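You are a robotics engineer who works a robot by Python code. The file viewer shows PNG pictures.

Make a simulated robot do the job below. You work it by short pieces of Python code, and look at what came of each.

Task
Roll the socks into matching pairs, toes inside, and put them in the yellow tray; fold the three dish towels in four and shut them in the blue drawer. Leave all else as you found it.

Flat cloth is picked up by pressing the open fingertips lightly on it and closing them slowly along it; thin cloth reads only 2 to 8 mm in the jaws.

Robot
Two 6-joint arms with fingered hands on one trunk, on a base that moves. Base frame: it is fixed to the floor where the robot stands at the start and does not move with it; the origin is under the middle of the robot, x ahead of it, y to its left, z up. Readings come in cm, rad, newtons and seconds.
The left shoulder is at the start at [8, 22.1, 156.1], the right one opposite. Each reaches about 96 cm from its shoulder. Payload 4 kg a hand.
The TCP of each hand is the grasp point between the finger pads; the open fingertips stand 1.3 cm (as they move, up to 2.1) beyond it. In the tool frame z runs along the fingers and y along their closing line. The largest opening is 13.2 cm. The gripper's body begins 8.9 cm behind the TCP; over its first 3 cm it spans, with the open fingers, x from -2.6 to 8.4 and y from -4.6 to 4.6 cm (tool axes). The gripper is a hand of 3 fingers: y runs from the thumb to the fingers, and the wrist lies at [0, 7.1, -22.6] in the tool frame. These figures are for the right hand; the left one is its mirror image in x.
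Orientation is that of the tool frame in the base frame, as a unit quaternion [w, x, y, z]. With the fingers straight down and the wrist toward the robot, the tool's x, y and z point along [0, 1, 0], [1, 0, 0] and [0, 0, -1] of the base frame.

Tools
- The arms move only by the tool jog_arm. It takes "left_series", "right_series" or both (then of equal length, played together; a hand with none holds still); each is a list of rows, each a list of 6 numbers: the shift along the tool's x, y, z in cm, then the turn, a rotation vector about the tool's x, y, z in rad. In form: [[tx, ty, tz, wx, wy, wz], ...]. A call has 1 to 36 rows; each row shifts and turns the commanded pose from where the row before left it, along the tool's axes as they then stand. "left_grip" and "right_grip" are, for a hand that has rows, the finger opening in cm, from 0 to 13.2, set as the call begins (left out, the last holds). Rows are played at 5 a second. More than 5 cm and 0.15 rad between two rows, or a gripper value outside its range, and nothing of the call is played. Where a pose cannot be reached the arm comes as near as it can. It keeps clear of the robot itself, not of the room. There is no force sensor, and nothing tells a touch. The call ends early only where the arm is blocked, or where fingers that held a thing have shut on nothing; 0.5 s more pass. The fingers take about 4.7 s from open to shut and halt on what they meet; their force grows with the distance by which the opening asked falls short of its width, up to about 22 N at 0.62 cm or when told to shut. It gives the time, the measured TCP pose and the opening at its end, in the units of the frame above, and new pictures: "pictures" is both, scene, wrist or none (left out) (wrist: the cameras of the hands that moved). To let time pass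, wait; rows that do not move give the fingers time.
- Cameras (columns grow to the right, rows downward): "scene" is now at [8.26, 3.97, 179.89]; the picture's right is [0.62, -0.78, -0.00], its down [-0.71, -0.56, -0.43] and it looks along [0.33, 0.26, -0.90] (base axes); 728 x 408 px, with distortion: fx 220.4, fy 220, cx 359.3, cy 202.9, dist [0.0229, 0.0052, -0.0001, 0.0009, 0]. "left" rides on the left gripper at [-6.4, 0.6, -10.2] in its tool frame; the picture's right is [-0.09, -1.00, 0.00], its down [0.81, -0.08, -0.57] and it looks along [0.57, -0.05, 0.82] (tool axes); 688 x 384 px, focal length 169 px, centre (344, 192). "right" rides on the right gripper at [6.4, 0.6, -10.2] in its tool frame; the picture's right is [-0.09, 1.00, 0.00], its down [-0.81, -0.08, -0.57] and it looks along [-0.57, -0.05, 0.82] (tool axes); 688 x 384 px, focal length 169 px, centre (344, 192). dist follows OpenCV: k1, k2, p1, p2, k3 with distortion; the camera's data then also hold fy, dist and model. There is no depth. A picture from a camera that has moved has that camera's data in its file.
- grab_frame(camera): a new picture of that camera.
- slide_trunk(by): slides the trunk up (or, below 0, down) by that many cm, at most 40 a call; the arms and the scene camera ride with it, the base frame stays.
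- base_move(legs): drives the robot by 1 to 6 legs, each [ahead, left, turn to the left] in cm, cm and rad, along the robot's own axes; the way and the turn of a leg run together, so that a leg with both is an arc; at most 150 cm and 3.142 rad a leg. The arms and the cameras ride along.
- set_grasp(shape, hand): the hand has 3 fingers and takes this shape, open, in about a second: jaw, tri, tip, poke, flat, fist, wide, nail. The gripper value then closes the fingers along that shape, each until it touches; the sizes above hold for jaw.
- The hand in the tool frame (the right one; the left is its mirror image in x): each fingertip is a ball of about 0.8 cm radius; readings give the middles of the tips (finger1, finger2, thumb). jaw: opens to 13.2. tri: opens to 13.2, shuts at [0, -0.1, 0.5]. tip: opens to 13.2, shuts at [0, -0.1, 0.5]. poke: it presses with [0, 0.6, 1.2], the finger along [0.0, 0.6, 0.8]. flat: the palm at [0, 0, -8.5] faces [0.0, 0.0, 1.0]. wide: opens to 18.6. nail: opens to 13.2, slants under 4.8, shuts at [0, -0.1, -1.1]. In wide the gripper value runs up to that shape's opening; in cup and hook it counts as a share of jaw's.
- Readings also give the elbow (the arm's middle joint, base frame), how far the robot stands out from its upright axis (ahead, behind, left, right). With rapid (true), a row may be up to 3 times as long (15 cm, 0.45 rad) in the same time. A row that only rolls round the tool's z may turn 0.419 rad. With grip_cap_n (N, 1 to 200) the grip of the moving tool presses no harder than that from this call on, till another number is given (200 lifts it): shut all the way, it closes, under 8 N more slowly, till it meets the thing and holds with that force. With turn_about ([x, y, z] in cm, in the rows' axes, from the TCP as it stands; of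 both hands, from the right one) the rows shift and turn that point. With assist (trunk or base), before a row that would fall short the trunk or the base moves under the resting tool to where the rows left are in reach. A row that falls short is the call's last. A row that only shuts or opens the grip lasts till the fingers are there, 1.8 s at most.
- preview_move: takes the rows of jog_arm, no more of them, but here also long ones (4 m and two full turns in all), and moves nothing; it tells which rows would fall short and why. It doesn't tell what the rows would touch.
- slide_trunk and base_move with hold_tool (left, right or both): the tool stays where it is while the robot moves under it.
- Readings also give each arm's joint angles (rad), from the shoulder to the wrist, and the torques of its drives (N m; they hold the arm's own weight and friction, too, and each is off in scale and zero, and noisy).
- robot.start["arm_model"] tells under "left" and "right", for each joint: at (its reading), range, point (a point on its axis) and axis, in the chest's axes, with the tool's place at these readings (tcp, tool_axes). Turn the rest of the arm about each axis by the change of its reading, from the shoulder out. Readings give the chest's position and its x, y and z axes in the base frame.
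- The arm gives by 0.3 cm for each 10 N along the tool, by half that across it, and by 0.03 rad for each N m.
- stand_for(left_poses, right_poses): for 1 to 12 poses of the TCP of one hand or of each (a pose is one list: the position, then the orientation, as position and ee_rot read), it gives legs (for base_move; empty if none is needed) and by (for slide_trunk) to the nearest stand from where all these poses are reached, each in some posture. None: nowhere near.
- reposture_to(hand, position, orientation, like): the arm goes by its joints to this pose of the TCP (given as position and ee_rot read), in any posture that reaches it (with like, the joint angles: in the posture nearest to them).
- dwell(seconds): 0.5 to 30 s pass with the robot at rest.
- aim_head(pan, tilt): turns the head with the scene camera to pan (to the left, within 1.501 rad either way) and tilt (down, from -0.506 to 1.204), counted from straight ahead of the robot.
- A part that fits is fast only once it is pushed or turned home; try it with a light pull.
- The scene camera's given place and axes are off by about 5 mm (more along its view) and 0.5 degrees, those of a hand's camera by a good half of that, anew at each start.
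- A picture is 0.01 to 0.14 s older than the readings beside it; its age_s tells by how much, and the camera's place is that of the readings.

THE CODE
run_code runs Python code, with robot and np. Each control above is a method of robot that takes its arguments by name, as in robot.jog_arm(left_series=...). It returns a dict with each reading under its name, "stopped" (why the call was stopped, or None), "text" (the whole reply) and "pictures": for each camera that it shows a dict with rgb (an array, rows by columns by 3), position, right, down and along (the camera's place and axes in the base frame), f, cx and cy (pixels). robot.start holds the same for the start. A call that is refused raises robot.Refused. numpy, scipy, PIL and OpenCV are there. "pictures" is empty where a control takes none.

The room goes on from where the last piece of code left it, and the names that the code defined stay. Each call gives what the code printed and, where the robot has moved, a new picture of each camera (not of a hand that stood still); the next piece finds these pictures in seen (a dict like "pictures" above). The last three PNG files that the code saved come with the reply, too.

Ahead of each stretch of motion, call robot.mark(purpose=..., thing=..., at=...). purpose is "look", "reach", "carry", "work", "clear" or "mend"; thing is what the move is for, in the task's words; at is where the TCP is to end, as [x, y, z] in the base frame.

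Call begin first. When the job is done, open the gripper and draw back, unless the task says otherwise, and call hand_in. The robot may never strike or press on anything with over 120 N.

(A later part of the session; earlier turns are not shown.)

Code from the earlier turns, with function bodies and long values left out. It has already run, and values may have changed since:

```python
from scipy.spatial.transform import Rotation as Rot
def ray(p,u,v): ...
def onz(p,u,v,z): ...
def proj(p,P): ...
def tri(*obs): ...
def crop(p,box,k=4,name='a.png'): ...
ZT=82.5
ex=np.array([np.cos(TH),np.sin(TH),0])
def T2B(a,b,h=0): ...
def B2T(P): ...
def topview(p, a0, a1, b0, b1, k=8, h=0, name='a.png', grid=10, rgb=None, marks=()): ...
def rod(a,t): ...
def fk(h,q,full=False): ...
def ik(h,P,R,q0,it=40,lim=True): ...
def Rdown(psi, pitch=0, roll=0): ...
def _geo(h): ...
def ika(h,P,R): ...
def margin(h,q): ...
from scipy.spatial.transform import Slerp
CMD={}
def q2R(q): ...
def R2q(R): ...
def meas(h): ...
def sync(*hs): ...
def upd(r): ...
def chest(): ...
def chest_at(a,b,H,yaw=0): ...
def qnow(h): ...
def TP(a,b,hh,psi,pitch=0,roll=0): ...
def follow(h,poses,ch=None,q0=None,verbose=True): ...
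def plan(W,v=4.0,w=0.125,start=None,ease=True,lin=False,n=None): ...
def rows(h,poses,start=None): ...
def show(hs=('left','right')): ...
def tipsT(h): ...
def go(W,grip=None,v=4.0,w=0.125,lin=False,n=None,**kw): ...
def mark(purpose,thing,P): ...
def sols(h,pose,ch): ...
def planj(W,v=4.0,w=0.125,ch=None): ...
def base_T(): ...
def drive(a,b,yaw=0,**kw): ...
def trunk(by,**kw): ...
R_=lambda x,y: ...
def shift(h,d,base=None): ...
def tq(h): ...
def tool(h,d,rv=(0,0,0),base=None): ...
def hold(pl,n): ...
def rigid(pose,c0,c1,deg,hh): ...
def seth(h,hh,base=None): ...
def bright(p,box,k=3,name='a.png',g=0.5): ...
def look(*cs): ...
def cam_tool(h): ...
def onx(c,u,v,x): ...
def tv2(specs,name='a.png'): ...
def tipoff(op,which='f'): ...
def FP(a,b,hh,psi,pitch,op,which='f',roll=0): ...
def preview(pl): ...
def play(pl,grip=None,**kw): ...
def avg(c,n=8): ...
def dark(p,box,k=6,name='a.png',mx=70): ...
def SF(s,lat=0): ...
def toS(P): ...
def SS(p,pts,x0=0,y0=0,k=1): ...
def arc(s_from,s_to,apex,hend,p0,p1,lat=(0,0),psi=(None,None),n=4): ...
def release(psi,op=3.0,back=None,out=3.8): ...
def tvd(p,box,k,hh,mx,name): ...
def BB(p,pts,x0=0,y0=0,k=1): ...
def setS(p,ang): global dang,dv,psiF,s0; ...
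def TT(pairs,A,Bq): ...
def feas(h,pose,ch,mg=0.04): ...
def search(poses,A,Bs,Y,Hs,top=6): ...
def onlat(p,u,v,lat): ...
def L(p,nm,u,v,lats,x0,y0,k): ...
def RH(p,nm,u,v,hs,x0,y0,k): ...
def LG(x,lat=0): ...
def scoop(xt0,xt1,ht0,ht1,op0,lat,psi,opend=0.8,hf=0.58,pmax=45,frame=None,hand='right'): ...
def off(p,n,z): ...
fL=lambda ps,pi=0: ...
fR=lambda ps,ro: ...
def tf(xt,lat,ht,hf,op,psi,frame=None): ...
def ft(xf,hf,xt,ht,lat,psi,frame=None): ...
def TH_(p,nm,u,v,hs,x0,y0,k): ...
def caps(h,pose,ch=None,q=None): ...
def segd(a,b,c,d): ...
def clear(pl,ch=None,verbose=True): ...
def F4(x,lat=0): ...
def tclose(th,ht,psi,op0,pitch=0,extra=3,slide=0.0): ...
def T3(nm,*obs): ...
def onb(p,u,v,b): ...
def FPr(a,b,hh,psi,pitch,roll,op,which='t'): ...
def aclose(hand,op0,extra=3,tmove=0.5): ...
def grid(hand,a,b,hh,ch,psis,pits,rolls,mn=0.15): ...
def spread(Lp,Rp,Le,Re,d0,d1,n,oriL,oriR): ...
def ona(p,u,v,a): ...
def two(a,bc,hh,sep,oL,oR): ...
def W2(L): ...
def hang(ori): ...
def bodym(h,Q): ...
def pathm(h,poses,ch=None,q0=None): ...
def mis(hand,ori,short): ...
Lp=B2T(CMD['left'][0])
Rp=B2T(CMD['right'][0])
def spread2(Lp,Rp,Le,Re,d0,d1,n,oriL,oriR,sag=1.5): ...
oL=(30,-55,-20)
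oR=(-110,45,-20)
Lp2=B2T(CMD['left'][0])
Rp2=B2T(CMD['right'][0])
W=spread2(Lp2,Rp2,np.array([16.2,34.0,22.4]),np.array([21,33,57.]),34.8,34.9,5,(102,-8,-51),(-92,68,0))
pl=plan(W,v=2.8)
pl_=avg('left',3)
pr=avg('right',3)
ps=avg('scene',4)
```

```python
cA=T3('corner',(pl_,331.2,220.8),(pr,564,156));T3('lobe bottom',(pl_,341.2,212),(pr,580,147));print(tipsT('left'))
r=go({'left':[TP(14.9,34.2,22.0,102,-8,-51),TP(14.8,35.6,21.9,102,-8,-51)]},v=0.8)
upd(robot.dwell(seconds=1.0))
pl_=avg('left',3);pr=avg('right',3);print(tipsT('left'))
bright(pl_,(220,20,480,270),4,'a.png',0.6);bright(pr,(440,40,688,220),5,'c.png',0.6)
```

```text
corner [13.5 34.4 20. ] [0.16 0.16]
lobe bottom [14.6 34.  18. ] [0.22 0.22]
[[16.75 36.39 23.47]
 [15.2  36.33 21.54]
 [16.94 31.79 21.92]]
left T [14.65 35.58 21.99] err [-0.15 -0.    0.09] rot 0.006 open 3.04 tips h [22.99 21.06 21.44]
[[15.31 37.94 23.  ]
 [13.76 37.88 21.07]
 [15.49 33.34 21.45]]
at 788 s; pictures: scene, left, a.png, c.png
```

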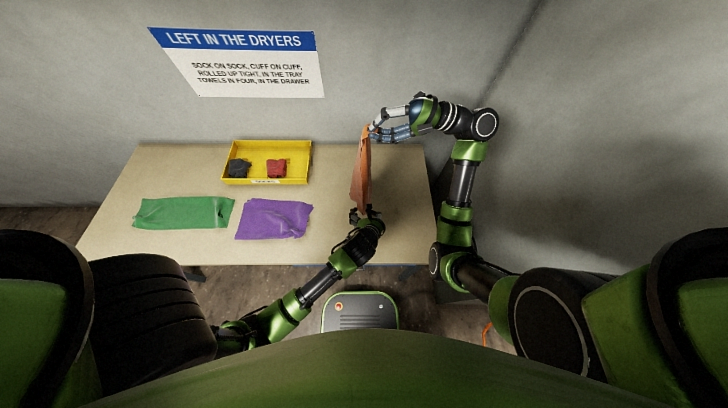

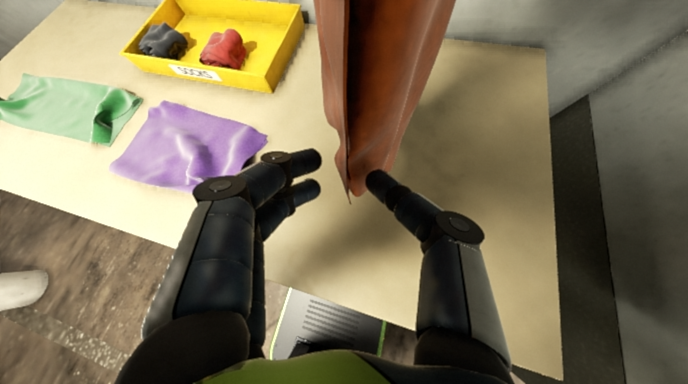

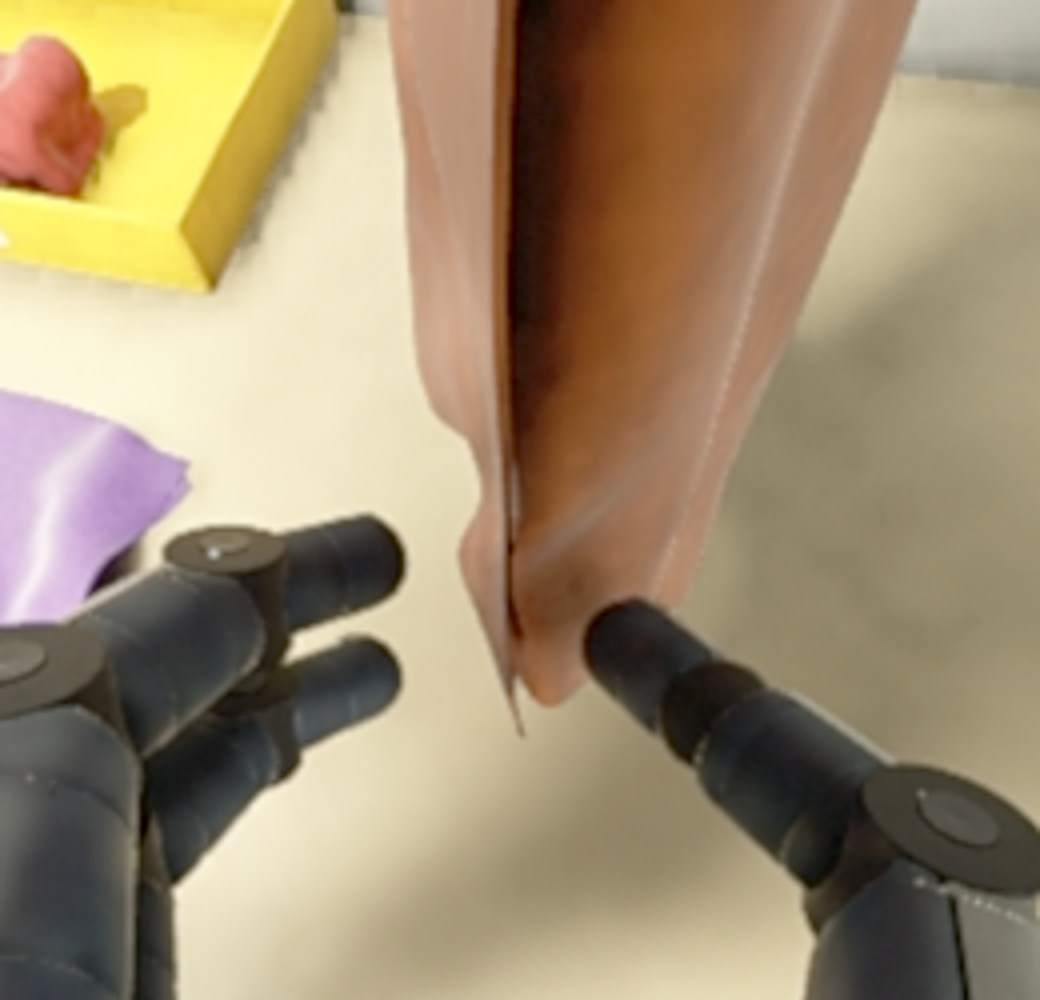

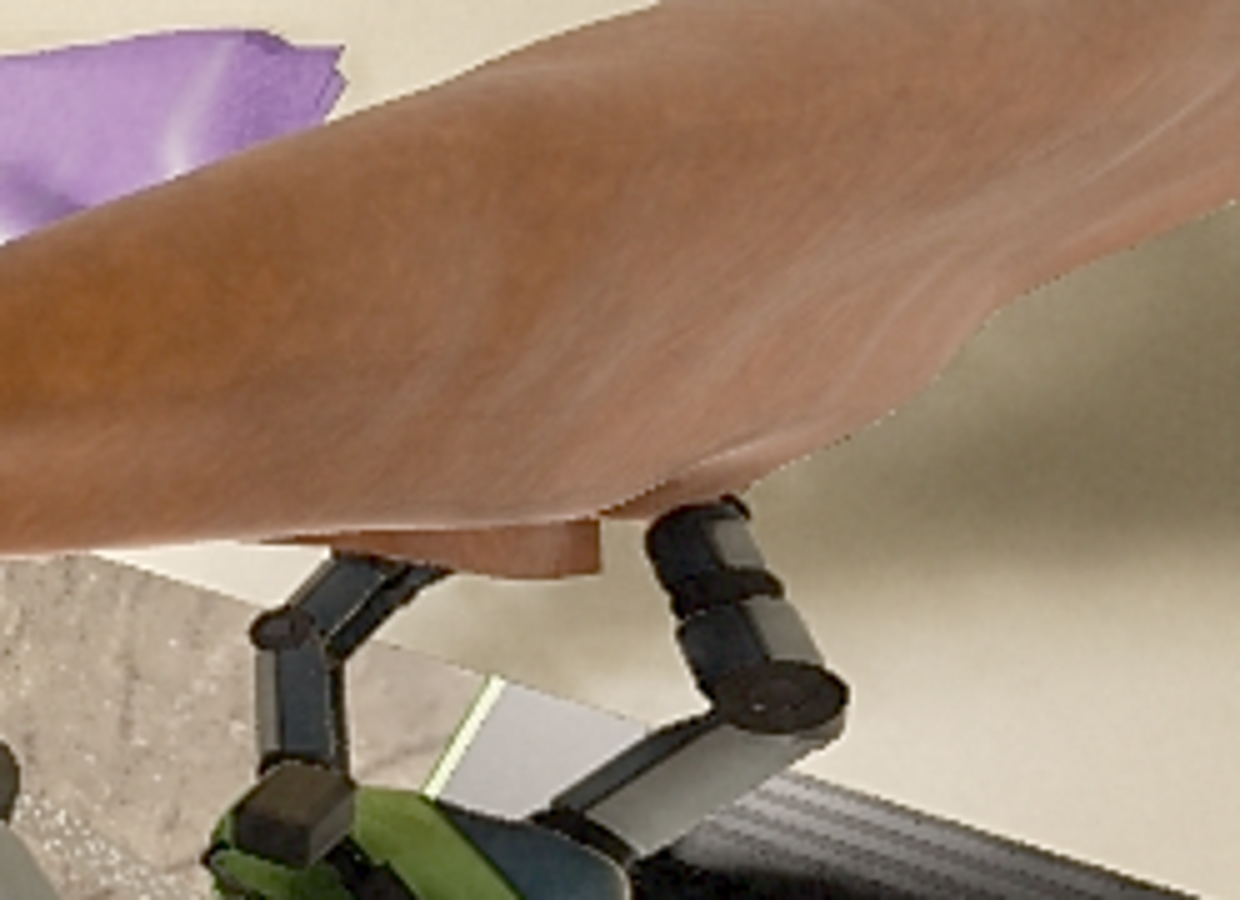

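```python
cA=T3('corner',(pl_,350.75,204.25),(pr,560,154.6));T3('lobe bottom',(pl_,357,197),(pr,568,144))
for u,v in [(560,577),(520,577),(480,575),(440,570),(400,563)]:
    print('hem',[onb(pr,440+u/5,40+v/5,b) for b in (35,35.3)])
# hem of the flap from both cameras by nearest rays
for (u,v) in [(505,600),(503,500),(500,400),(498,250)]:
    print('hem left cam',[ona(pl_,220+u/4,20+v/4,a) for a in (14,14.5,15)])
for (u,v) in [(700,500),(660,500),(600,520),(500,528)]:
    print('lobe sil',[onb(pr,440+u/5,40+v/5,b) for b in (32,33,34)])
```

```text
corner [13.6 34.7 20.2] [0.1 0.1]
lobe bottom [14.8 34.8 18.6] [0.19 0.19]
hem [array([13.7, 35. , 21.6]), array([13.4, 35.3, 20.6])]
hem [array([14.3, 35. , 24.2]), array([14. , 35.3, 23.3])]
hem [array([15. , 35. , 26.6]), array([14.7, 35.3, 25.8])]
hem [array([15.7, 35. , 29. ]), array([15.4, 35.3, 28.2])]
hem [array([16.4, 35. , 31.2]), array([16.2, 35.3, 30.5])]
hem left cam [array([14. , 34.9, 26.1]), array([14.5, 35.1, 24.9]), array([15. , 35.4, 23.7])]
hem left cam [array([14. , 34.8, 28.3]), array([14.5, 35. , 27.4]), array([15. , 35.2, 26.6])]
hem left cam [array([14. , 34.8, 29.5]), array([14.5, 34.9, 28.9]), array([15. , 35.1, 28.2])]
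hem left cam [array([14. , 34.7, 30.6]), array([14.5, 34.9, 30.2]), array([15. , 35. , 29.7])]
lobe sil [array([17.8, 32. , 26.4]), array([16.8, 33. , 22.6]), array([15.8, 34. , 18.8])]
lobe sil [array([18.3, 32. , 28.6]), array([17.3, 33. , 25.1]), array([16.3, 34. , 21.5])]
lobe sil [array([18.3, 32. , 31.1]), array([17.4, 33. , 27.8]), array([16.4, 34. , 24.5])]
lobe sil [array([19.1, 32. , 35.4]), array([18.2, 33. , 32.6]), array([17.3, 34. , 29.7])]
at 788 s; pictures: none, as the robot has not moved
```

```python
W=[TP(14.5,36.6,22.3,102,-9,-54),TP(14.55,38.0,22.4,101,-10,-58),TP(15.3,39.4,22.3,100,-11,-62)]
pl=plan({'left':W},v=0.7);print(pathm('left',pl['left']))
r=play(pl);print(tipsT('left'))
pl_=avg('left',3);pr=avg('right',3)
bright(pl_,(220,20,480,270),4,'a.png',0.6);bright(pr,(440,40,688,220),5,'c.png',0.6)
```

```text
(0.59, 8.0, 0.04)
left T [15.16 39.45 22.41] err [-0.13  0.06  0.11] rot 0.005 open 3.04 tips h [23.72 21.55 21.81]
[[15.73 41.66 23.72]
 [14.56 41.86 21.55]
 [15.96 37.2  21.81]]
at 790 s; pictures: scene, left, a.png, c.png
```

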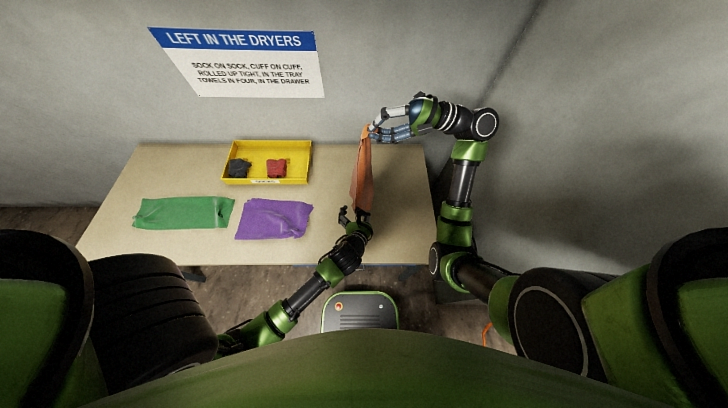

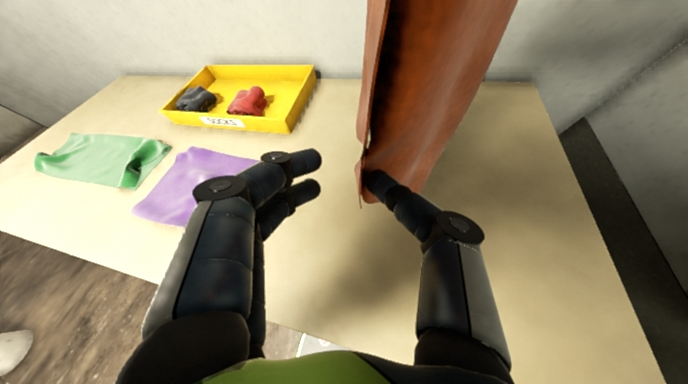

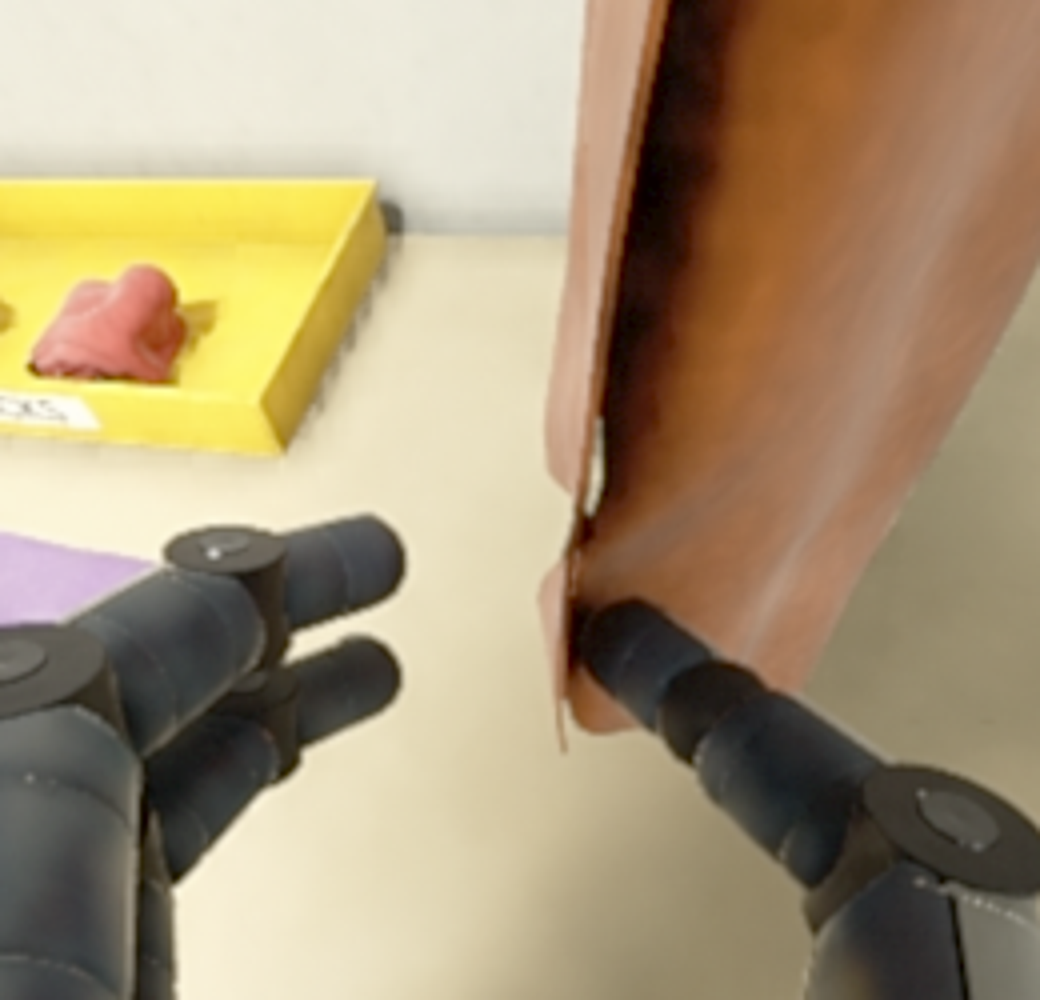

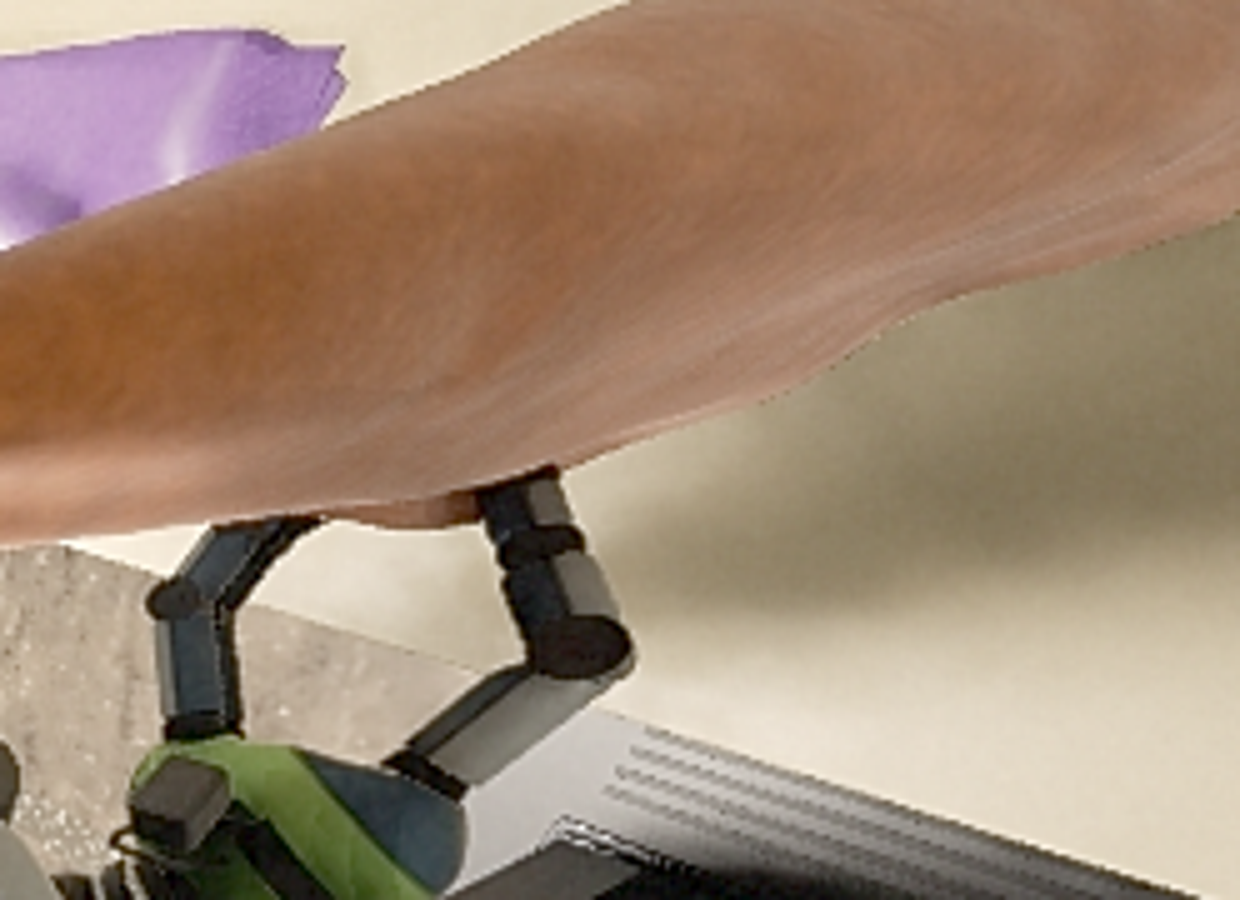

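```python
seq=aclose('left',3.0,extra=3,tmove=0.2)
seq=[(P-ex*0.45*min(1,(i+1)/2),R) for i,(P,R) in enumerate(seq)]
r=play({'left':seq},grip={'left':0},grip_cap_n=14,quiet=True);print(tipsT('left'))
p0=avg('left',2);bright(p0,(220,20,480,270),4,'b.png',0.6)
r=go({'left':[TP(12.5,42,23.8,96,-13,-60),TP(11.5,46,26,90,-18,-55)]},v=1.5)
pl_=avg('left',3);pr=avg('right',3)
bright(pl_,(220,0,560,270),4,'a.png',0.6);bright(pr,(400,40,688,220),4,'c.png',0.6)
```

```text
[[15.89 38.8  23.1 ]
 [14.87 38.84 20.89]
 [15.35 37.84 21.82]]
left T [11.36 46.04 26.05] err [-0.14  0.05  0.05] rot 0.001 open 0.0 tips h [26.91 24.88 25.64]
at 797 s; pictures: scene, left, b.png, a.png, c.png
```

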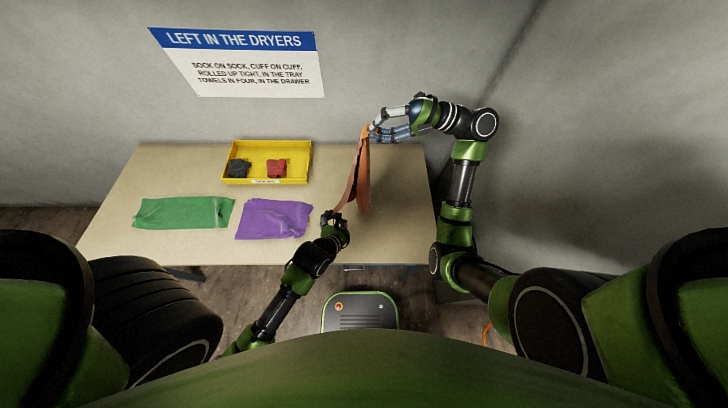

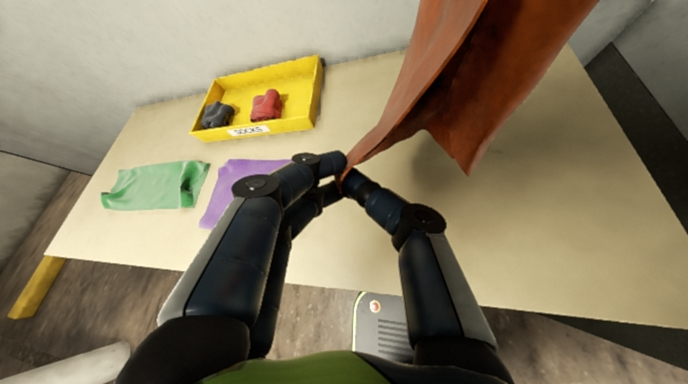

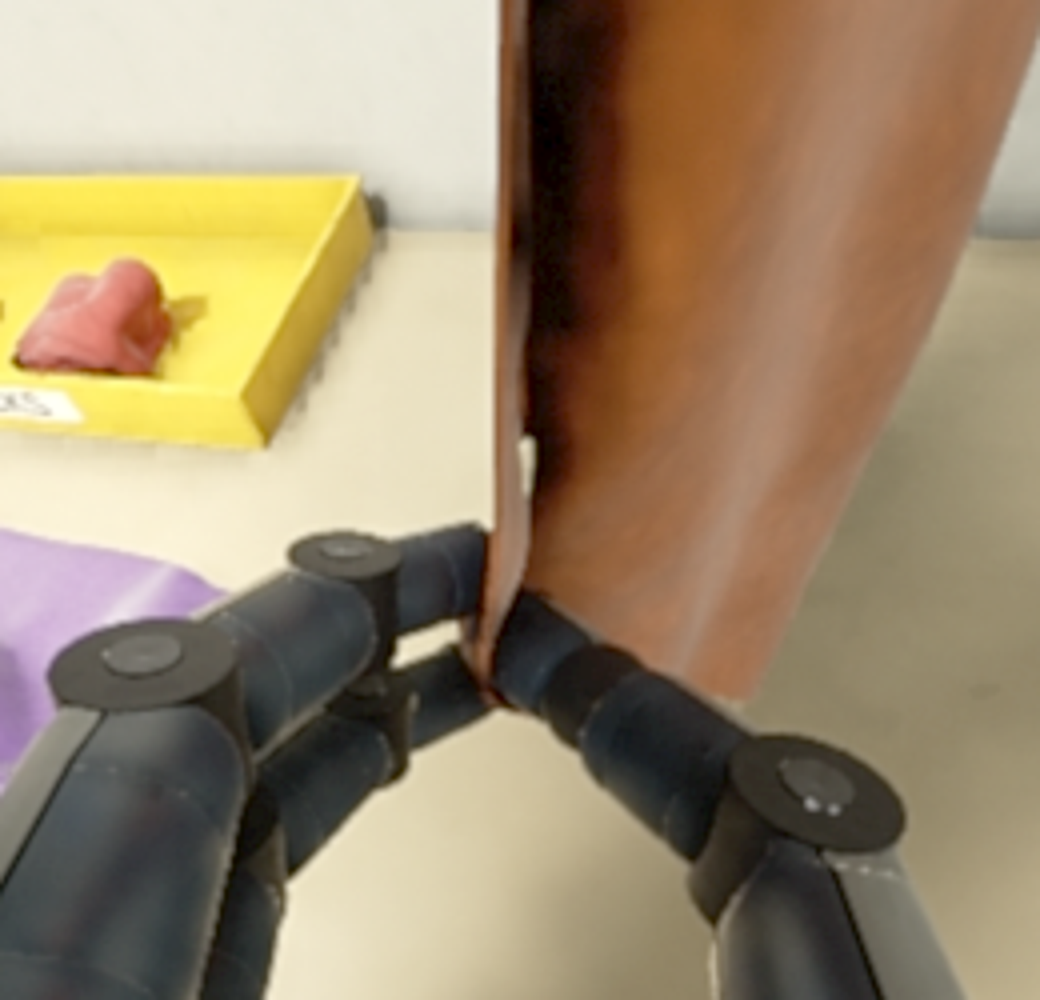

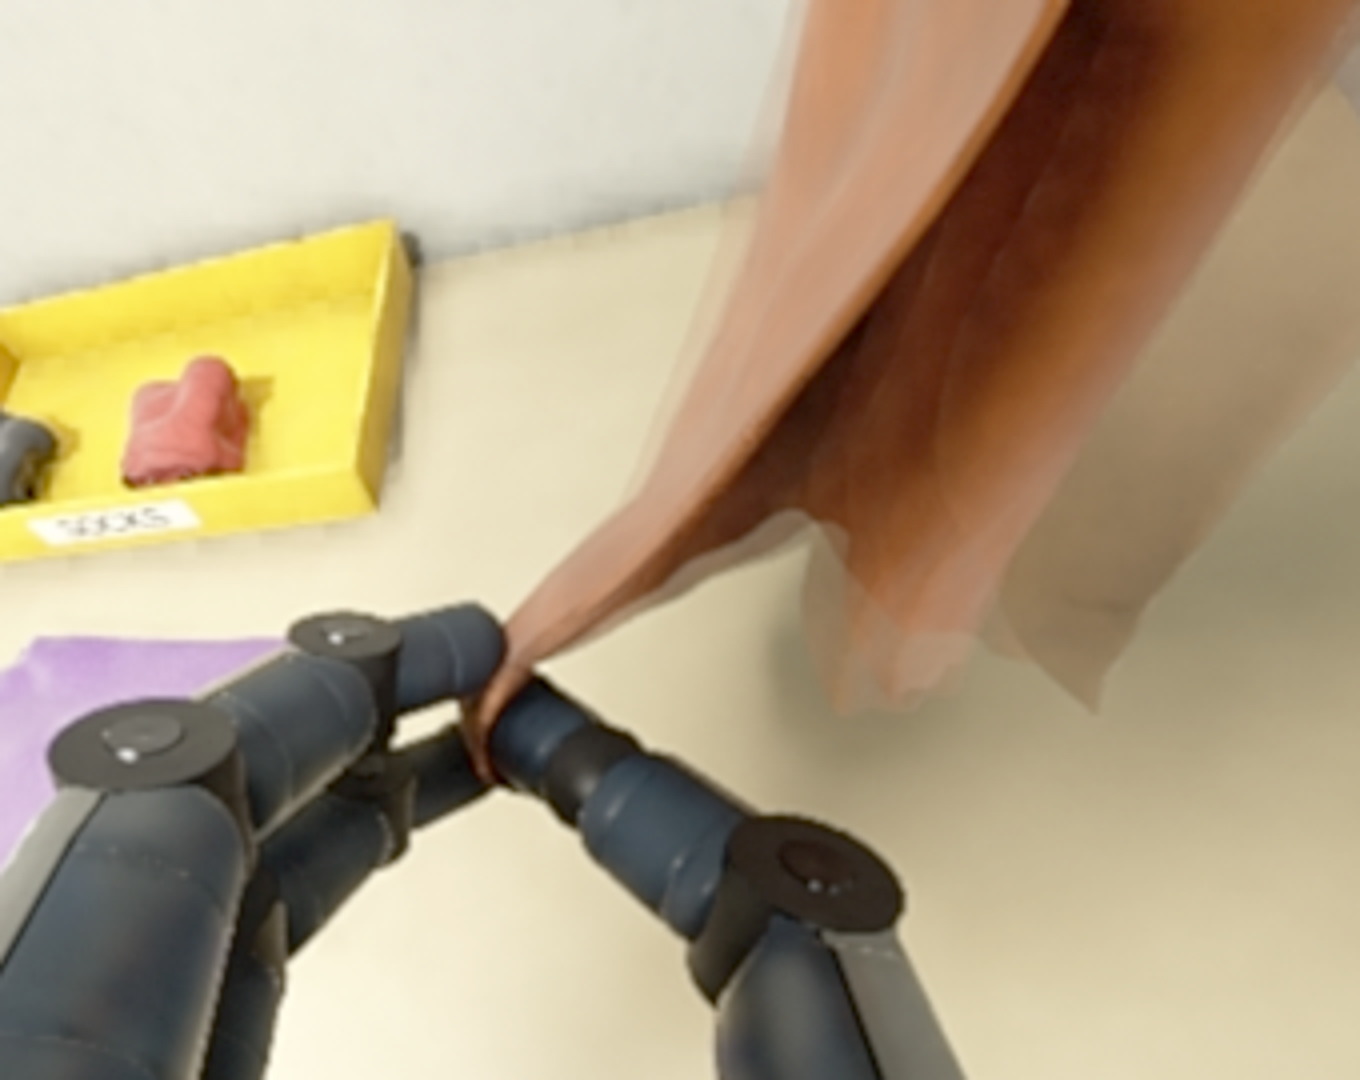

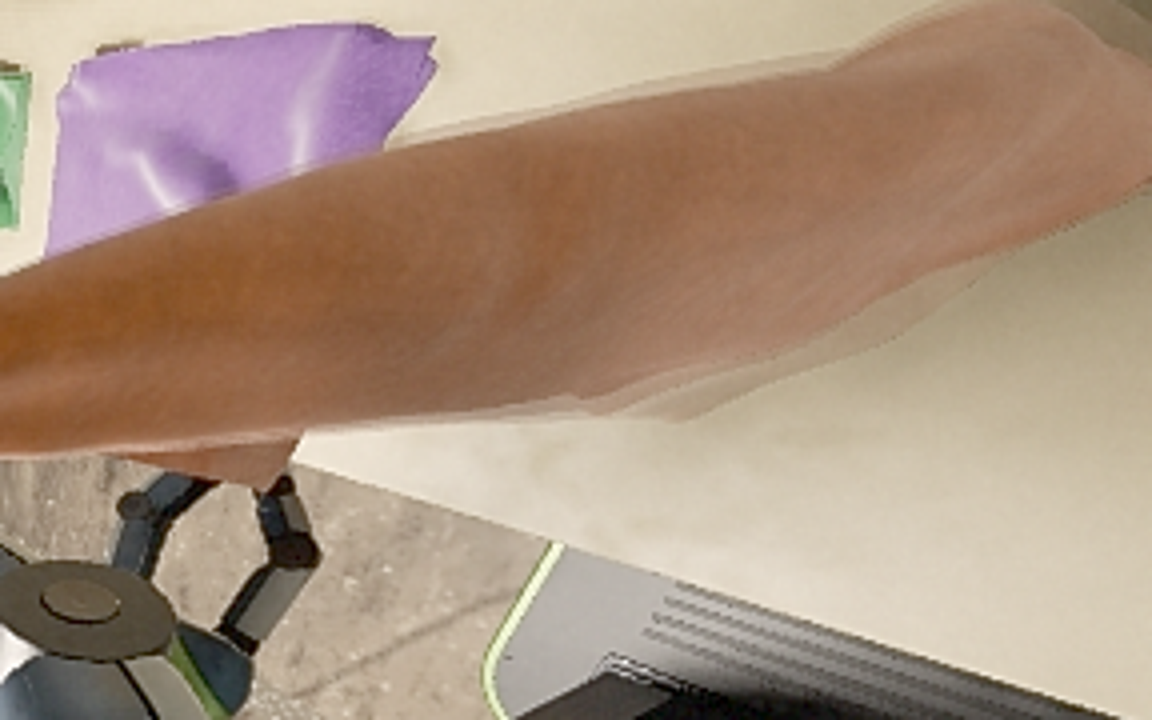

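```python
Lp=B2T(CMD['left'][0]);Rp=B2T(CMD['right'][0]);d0=np.linalg.norm(Lp-Rp);print(d0)
oL=(30,-55,-20);oR=(-110,45,-20)
W=spread2(Lp,Rp,np.array([18,53.0,35.]),np.array([18,17.5,35.]),d0,35.5,5,oL,oR,sag=1.0)
pl=plan(W,v=2.4);print(pathm('left',pl['left']),pathm('right',pl['right']))
mark('work','orange dish towel',W['left'][-1])
r=play(pl)
upd(robot.dwell(seconds=1.0))
pr=avg('right',2);ps=avg('scene',4);pl_=avg('left',2)
bright(ps,(280,140,450,260),7,'b.png',0.6)
```

```text
34.9109166836446
(0.15, 4.1, 0.15) (0.1, 11.6, 0.05)
left T [17.83 52.96 35.04] err [-0.18 -0.02  0.04] rot 0.005 open 0.0 tips h [35.39 34.78 34.63]
right T [17.81 17.52 35.04] err [-0.19  0.04  0.04] rot 0.006 open 0.0 tips h [33.83 34.87 35.13]
at 805 s; pictures: scene, right, left, b.png
```

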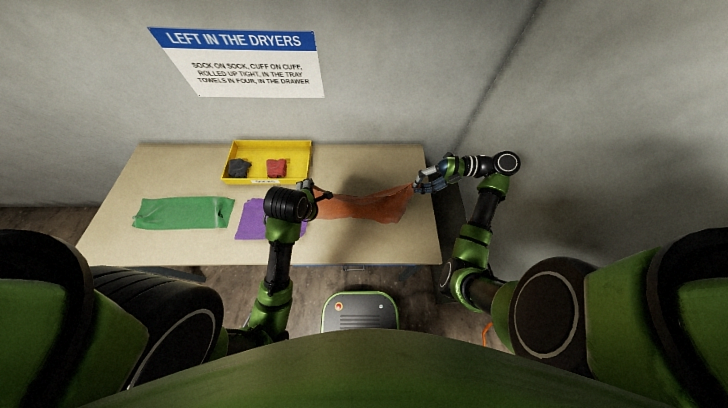

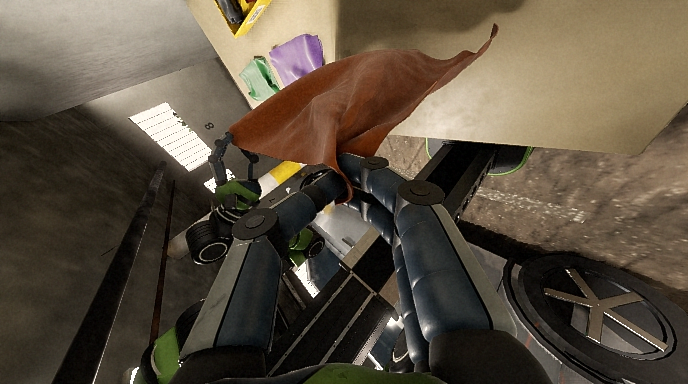

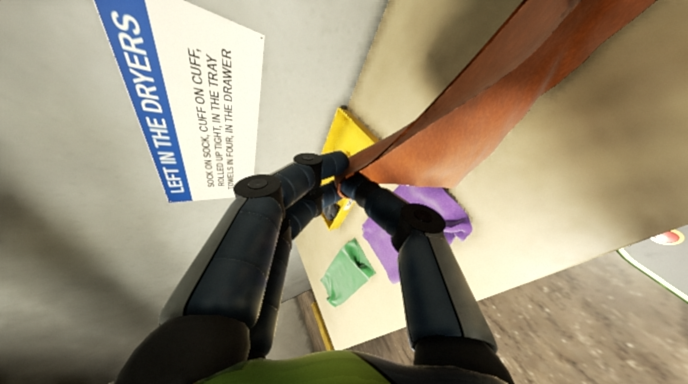

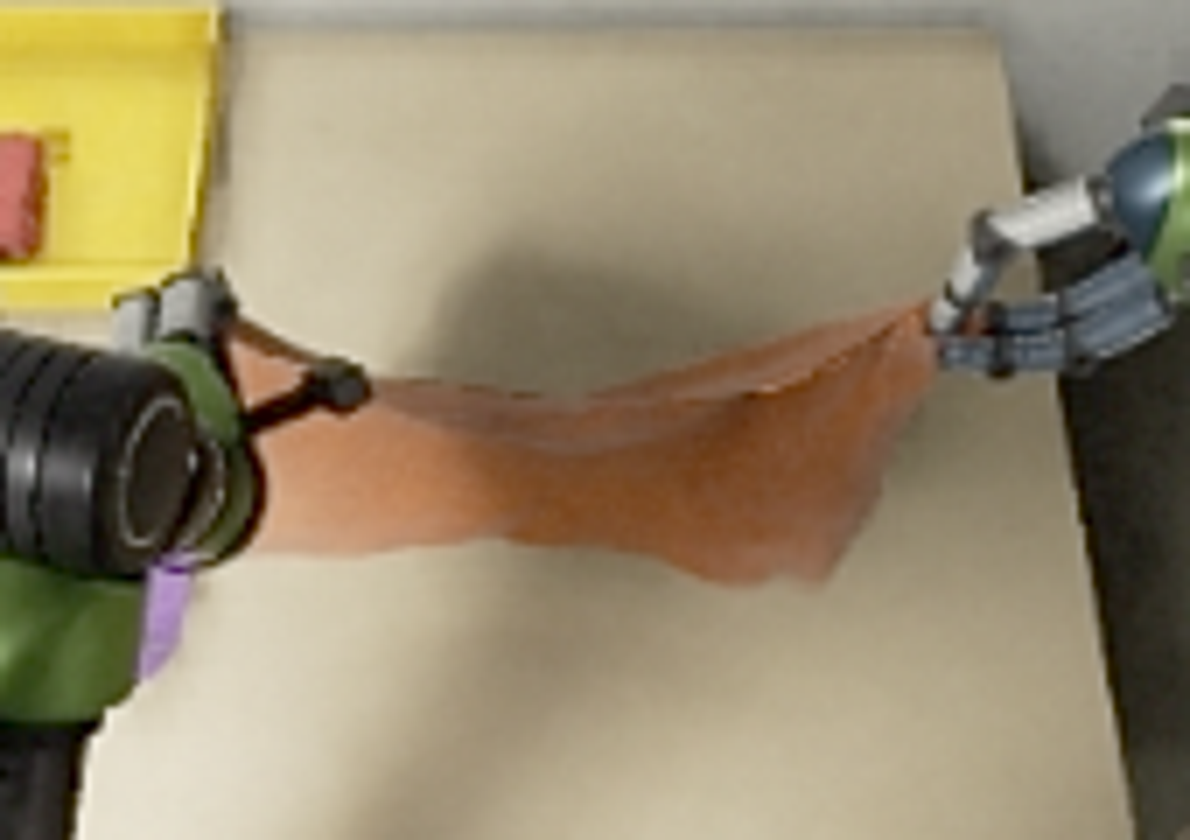

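```python
print('top mid',[ona(ps,280+570/7,140+402/7,a) for a in (17,18,19,20)])
print('bottom R',T3('br',(pr,495,24),(ps,280+825/7,140+588/7)))
W={'left':[TP(17,54.0,35,*oL)],'right':[TP(17,16.3,35,*oR)]}
r=play(plan(W,n=5))
pr=avg('right',2);ps=avg('scene',4);pl_=avg('left',2)
print(tipsT('left'),tipsT('right'))
bright(ps,(280,140,450,260),7,'b.png',0.6)
```

```text
top mid [array([17. , 35.3, 28.6]), array([18. , 35.3, 26.8]), array([19. , 35.3, 24.9]), array([20. , 35.2, 23.1])]
br [19.2 18.5 -0.8] [1.11 1.11]
bottom R [19.17 18.51 -0.78]
left T [16.86 53.97 35.1 ] err [-0.14 -0.01  0.1 ] rot 0.005 open 0.0 tips h [35.45 34.84 34.69]
right T [16.86 16.32 35.06] err [-0.13  0.04  0.06] rot 0.007 open 0.0 tips h [33.85 34.89 35.15]
[[17.84 52.96 35.45]
 [17.37 55.28 34.84]
 [17.12 54.   34.69]] [[17.8  16.49 33.85]
 [15.54 16.64 34.89]
 [16.95 16.95 35.15]]
at 808 s; pictures: scene, right, left, b.png
```

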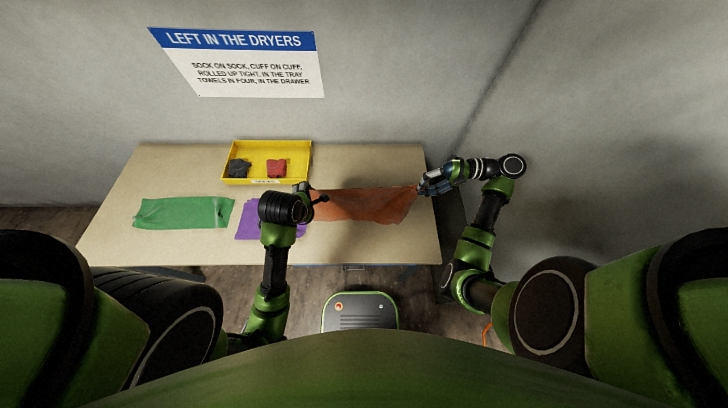

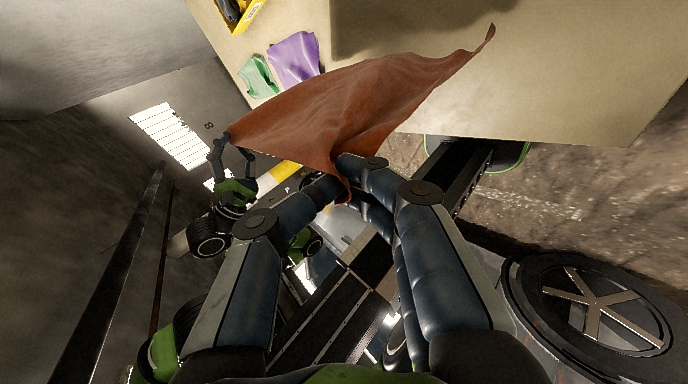

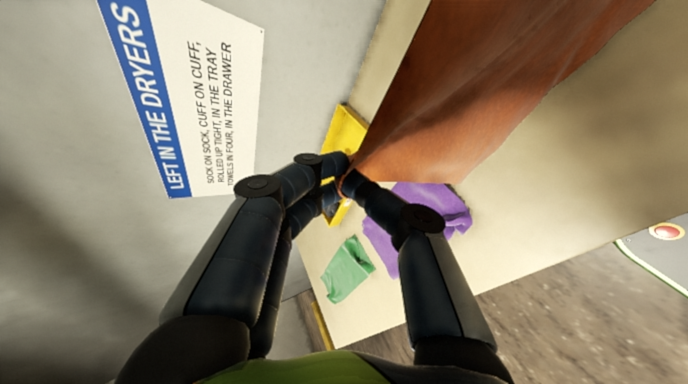

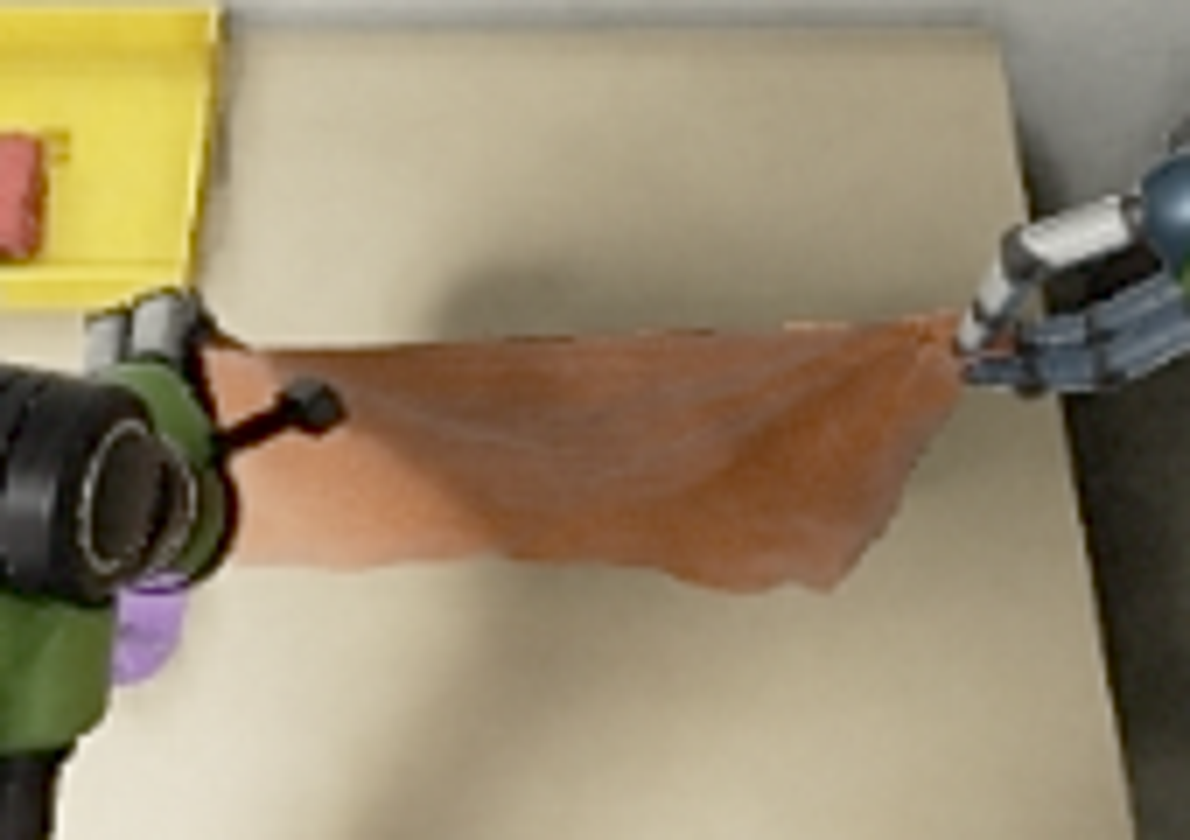

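```python
for u,v in [(240,565),(360,572),(500,555),(740,595),(832,592)]:
    print([ona(ps,280+u/7,140+v/7,a) for a in (14,17,20)])
print([B2T(onz(pr,492,23,ZT+hh)).round(1) for hh in (2,4,6,8)])
print([B2T(onz(pl_,452,183,ZT+hh)).round(1) for hh in (2,4,6,8)])
bright(pr,(300,0,540,170),5,'a.png',0.6)
bc=35.15;sep=37.6
LW=[two(15.5,bc,31,sep,(30,-52,-18),(-110,45,-20)),two(20.5,bc,25,sep,(28,-46,-14),(-110,42,-19)),two(27,bc,19,sep,(25,-40,-10),(-108,40,-18)),two(32,bc,15.6,sep,(25,-36,-6),(-106,38,-16)),two(36,bc,12.5,sep,(25,-35,-5),(-105,36,-15)),
 two(31,bc,13,sep,(25,-38,-5),(-103,36,-12)),two(26,bc,11,sep,(25,-42,-5),(-100,35,-9)),two(22,bc,7.6,sep,(25,-45,-5),(-95,34,-5)),two(20,bc,3.2,sep,(25,-45,-5),(-90,32,0))]
pl=plan(W2(LW),v=2.0);follow('left',pl['left']);follow('right',pl['right']);print(pathm('left',pl['left']),pathm('right',pl['right']))
```

```text
[array([14. , 54.4, 14.3]), array([17., 56.,  7.]), array([20. , 57.6, -0.3])]
[array([14. , 47.6, 13.2]), array([17. , 48.6,  5.8]), array([20. , 49.6, -1.6])]
[array([14. , 39.2, 15.7]), array([17. , 39.5,  8.5]), array([20. , 39.8,  1.3])]
[array([14. , 24.8,  9.3]), array([17. , 23.8,  1.6]), array([20. , 22.8, -6.2])]
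[array([14. , 19.3,  9.8]), array([17. , 17.8,  2.1]), array([20. , 16.3, -5.6])]
[array([19.4, 17.8,  2. ]), array([19.7, 17.3,  4. ]), array([19.9, 16.8,  6. ]), array([20.2, 16.2,  8. ])]
[array([19.5, 58.9,  2. ]), array([19.1, 58.4,  4. ]), array([18.6, 57.8,  6. ]), array([18.1, 57.2,  8. ])]
left n 28 margins [1.65 0.83 0.13 2.74 0.19 2.4 ] maxstep 0.14 end [-0.22 -0.11  1.44  0.   -1.22  0.6 ] min|q6| 1.22
right out of reach at 13
(0.13, 3.0, 0.14) (-9, -9, 9)
at 808 s; pictures: a.png
```

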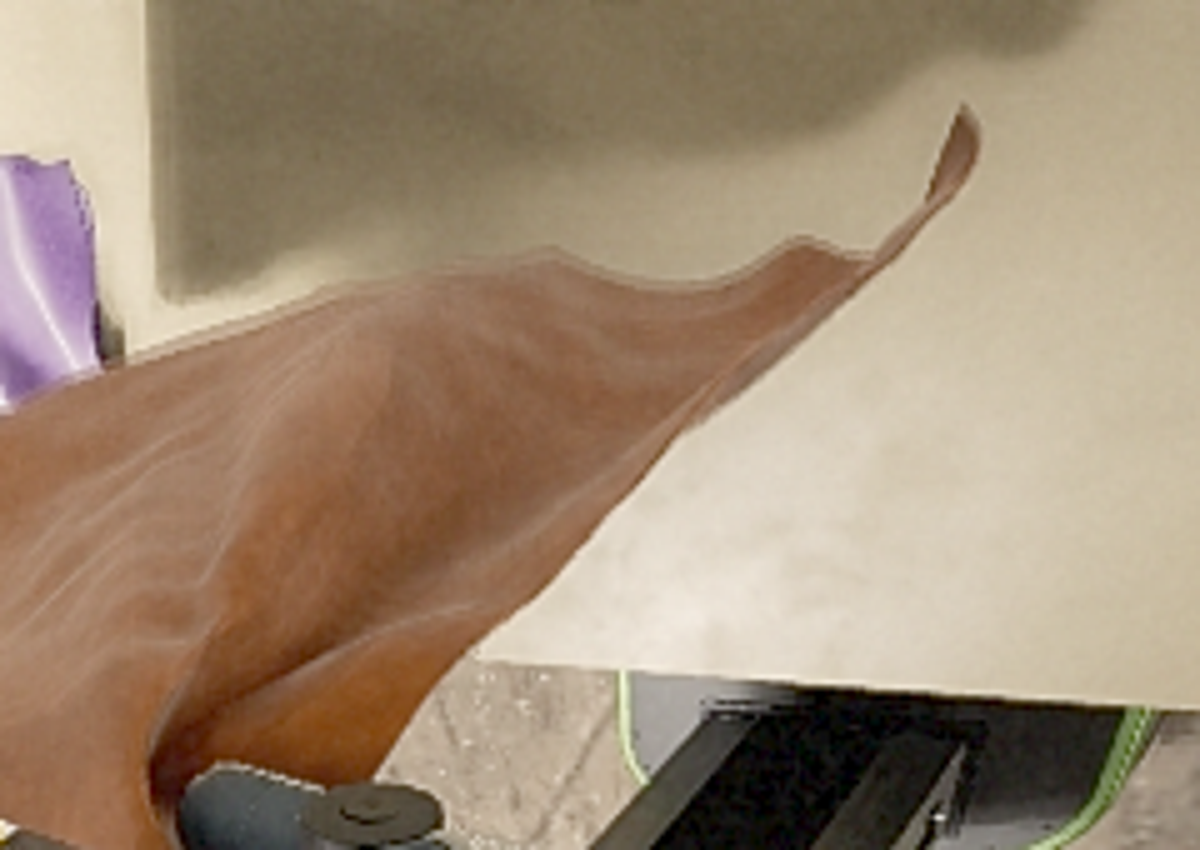

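```python
LW=[two(14.5,bc,31,sep,(30,-52,-18),(-110,45,-20)),two(20,bc,25.5,sep,(28,-46,-14),(-106,42,-15)),two(27,bc,19.5,sep,(25,-40,-10),(-102,39,-7)),two(32,bc,15.6,sep,(25,-36,-6),(-98,36,0)),two(36,bc,12.5,sep,(25,-35,-5),(-95,33,5)),
 two(31,bc,13,sep,(25,-38,-5),(-94,33,3)),two(26,bc,11,sep,(25,-42,-5),(-93,33,1)),two(22,bc,7.6,sep,(25,-45,-5),(-92,33,0)),two(20,bc,3.2,sep,(25,-45,-5),(-90,32,0))]
pl=plan(W2(LW),v=2.0);follow('right',pl['right']);print(pathm('left',pl['left']),pathm('right',pl['right']))
pl=plan(W2(LW[:3]),v=1.9)
mark('work','orange dish towel',LW[2][1])
r=play(pl)
pr=avg('right',3);ps=avg('scene',6);pl_=avg('left',3)
bright(ps,(290,160,440,270),7,'a.png',0.6)
tv2([(pr,(0,45,8,64),14,0,0.6),(pl_,(0,45,8,64),14,0,0.6)],'c.png')
tv2([(ps,(0,45,8,64),16,0,0.6)],'b.png')
```

```text
right out of reach at 15
(0.12, 3.0, 0.14) (-9, -9, 9)
left T [26.84 53.91 19.59] err [-0.16 -0.02  0.09] rot 0.005 open 0.0 tips h [19.61 19.18 19.12]
right T [26.91 16.33 19.65] err [-0.1  -0.01  0.15] rot 0.004 open 0.0 tips h [18.57 19.26 19.66]
at 812 s; pictures: scene, right, left, a.png, c.png, b.png
```

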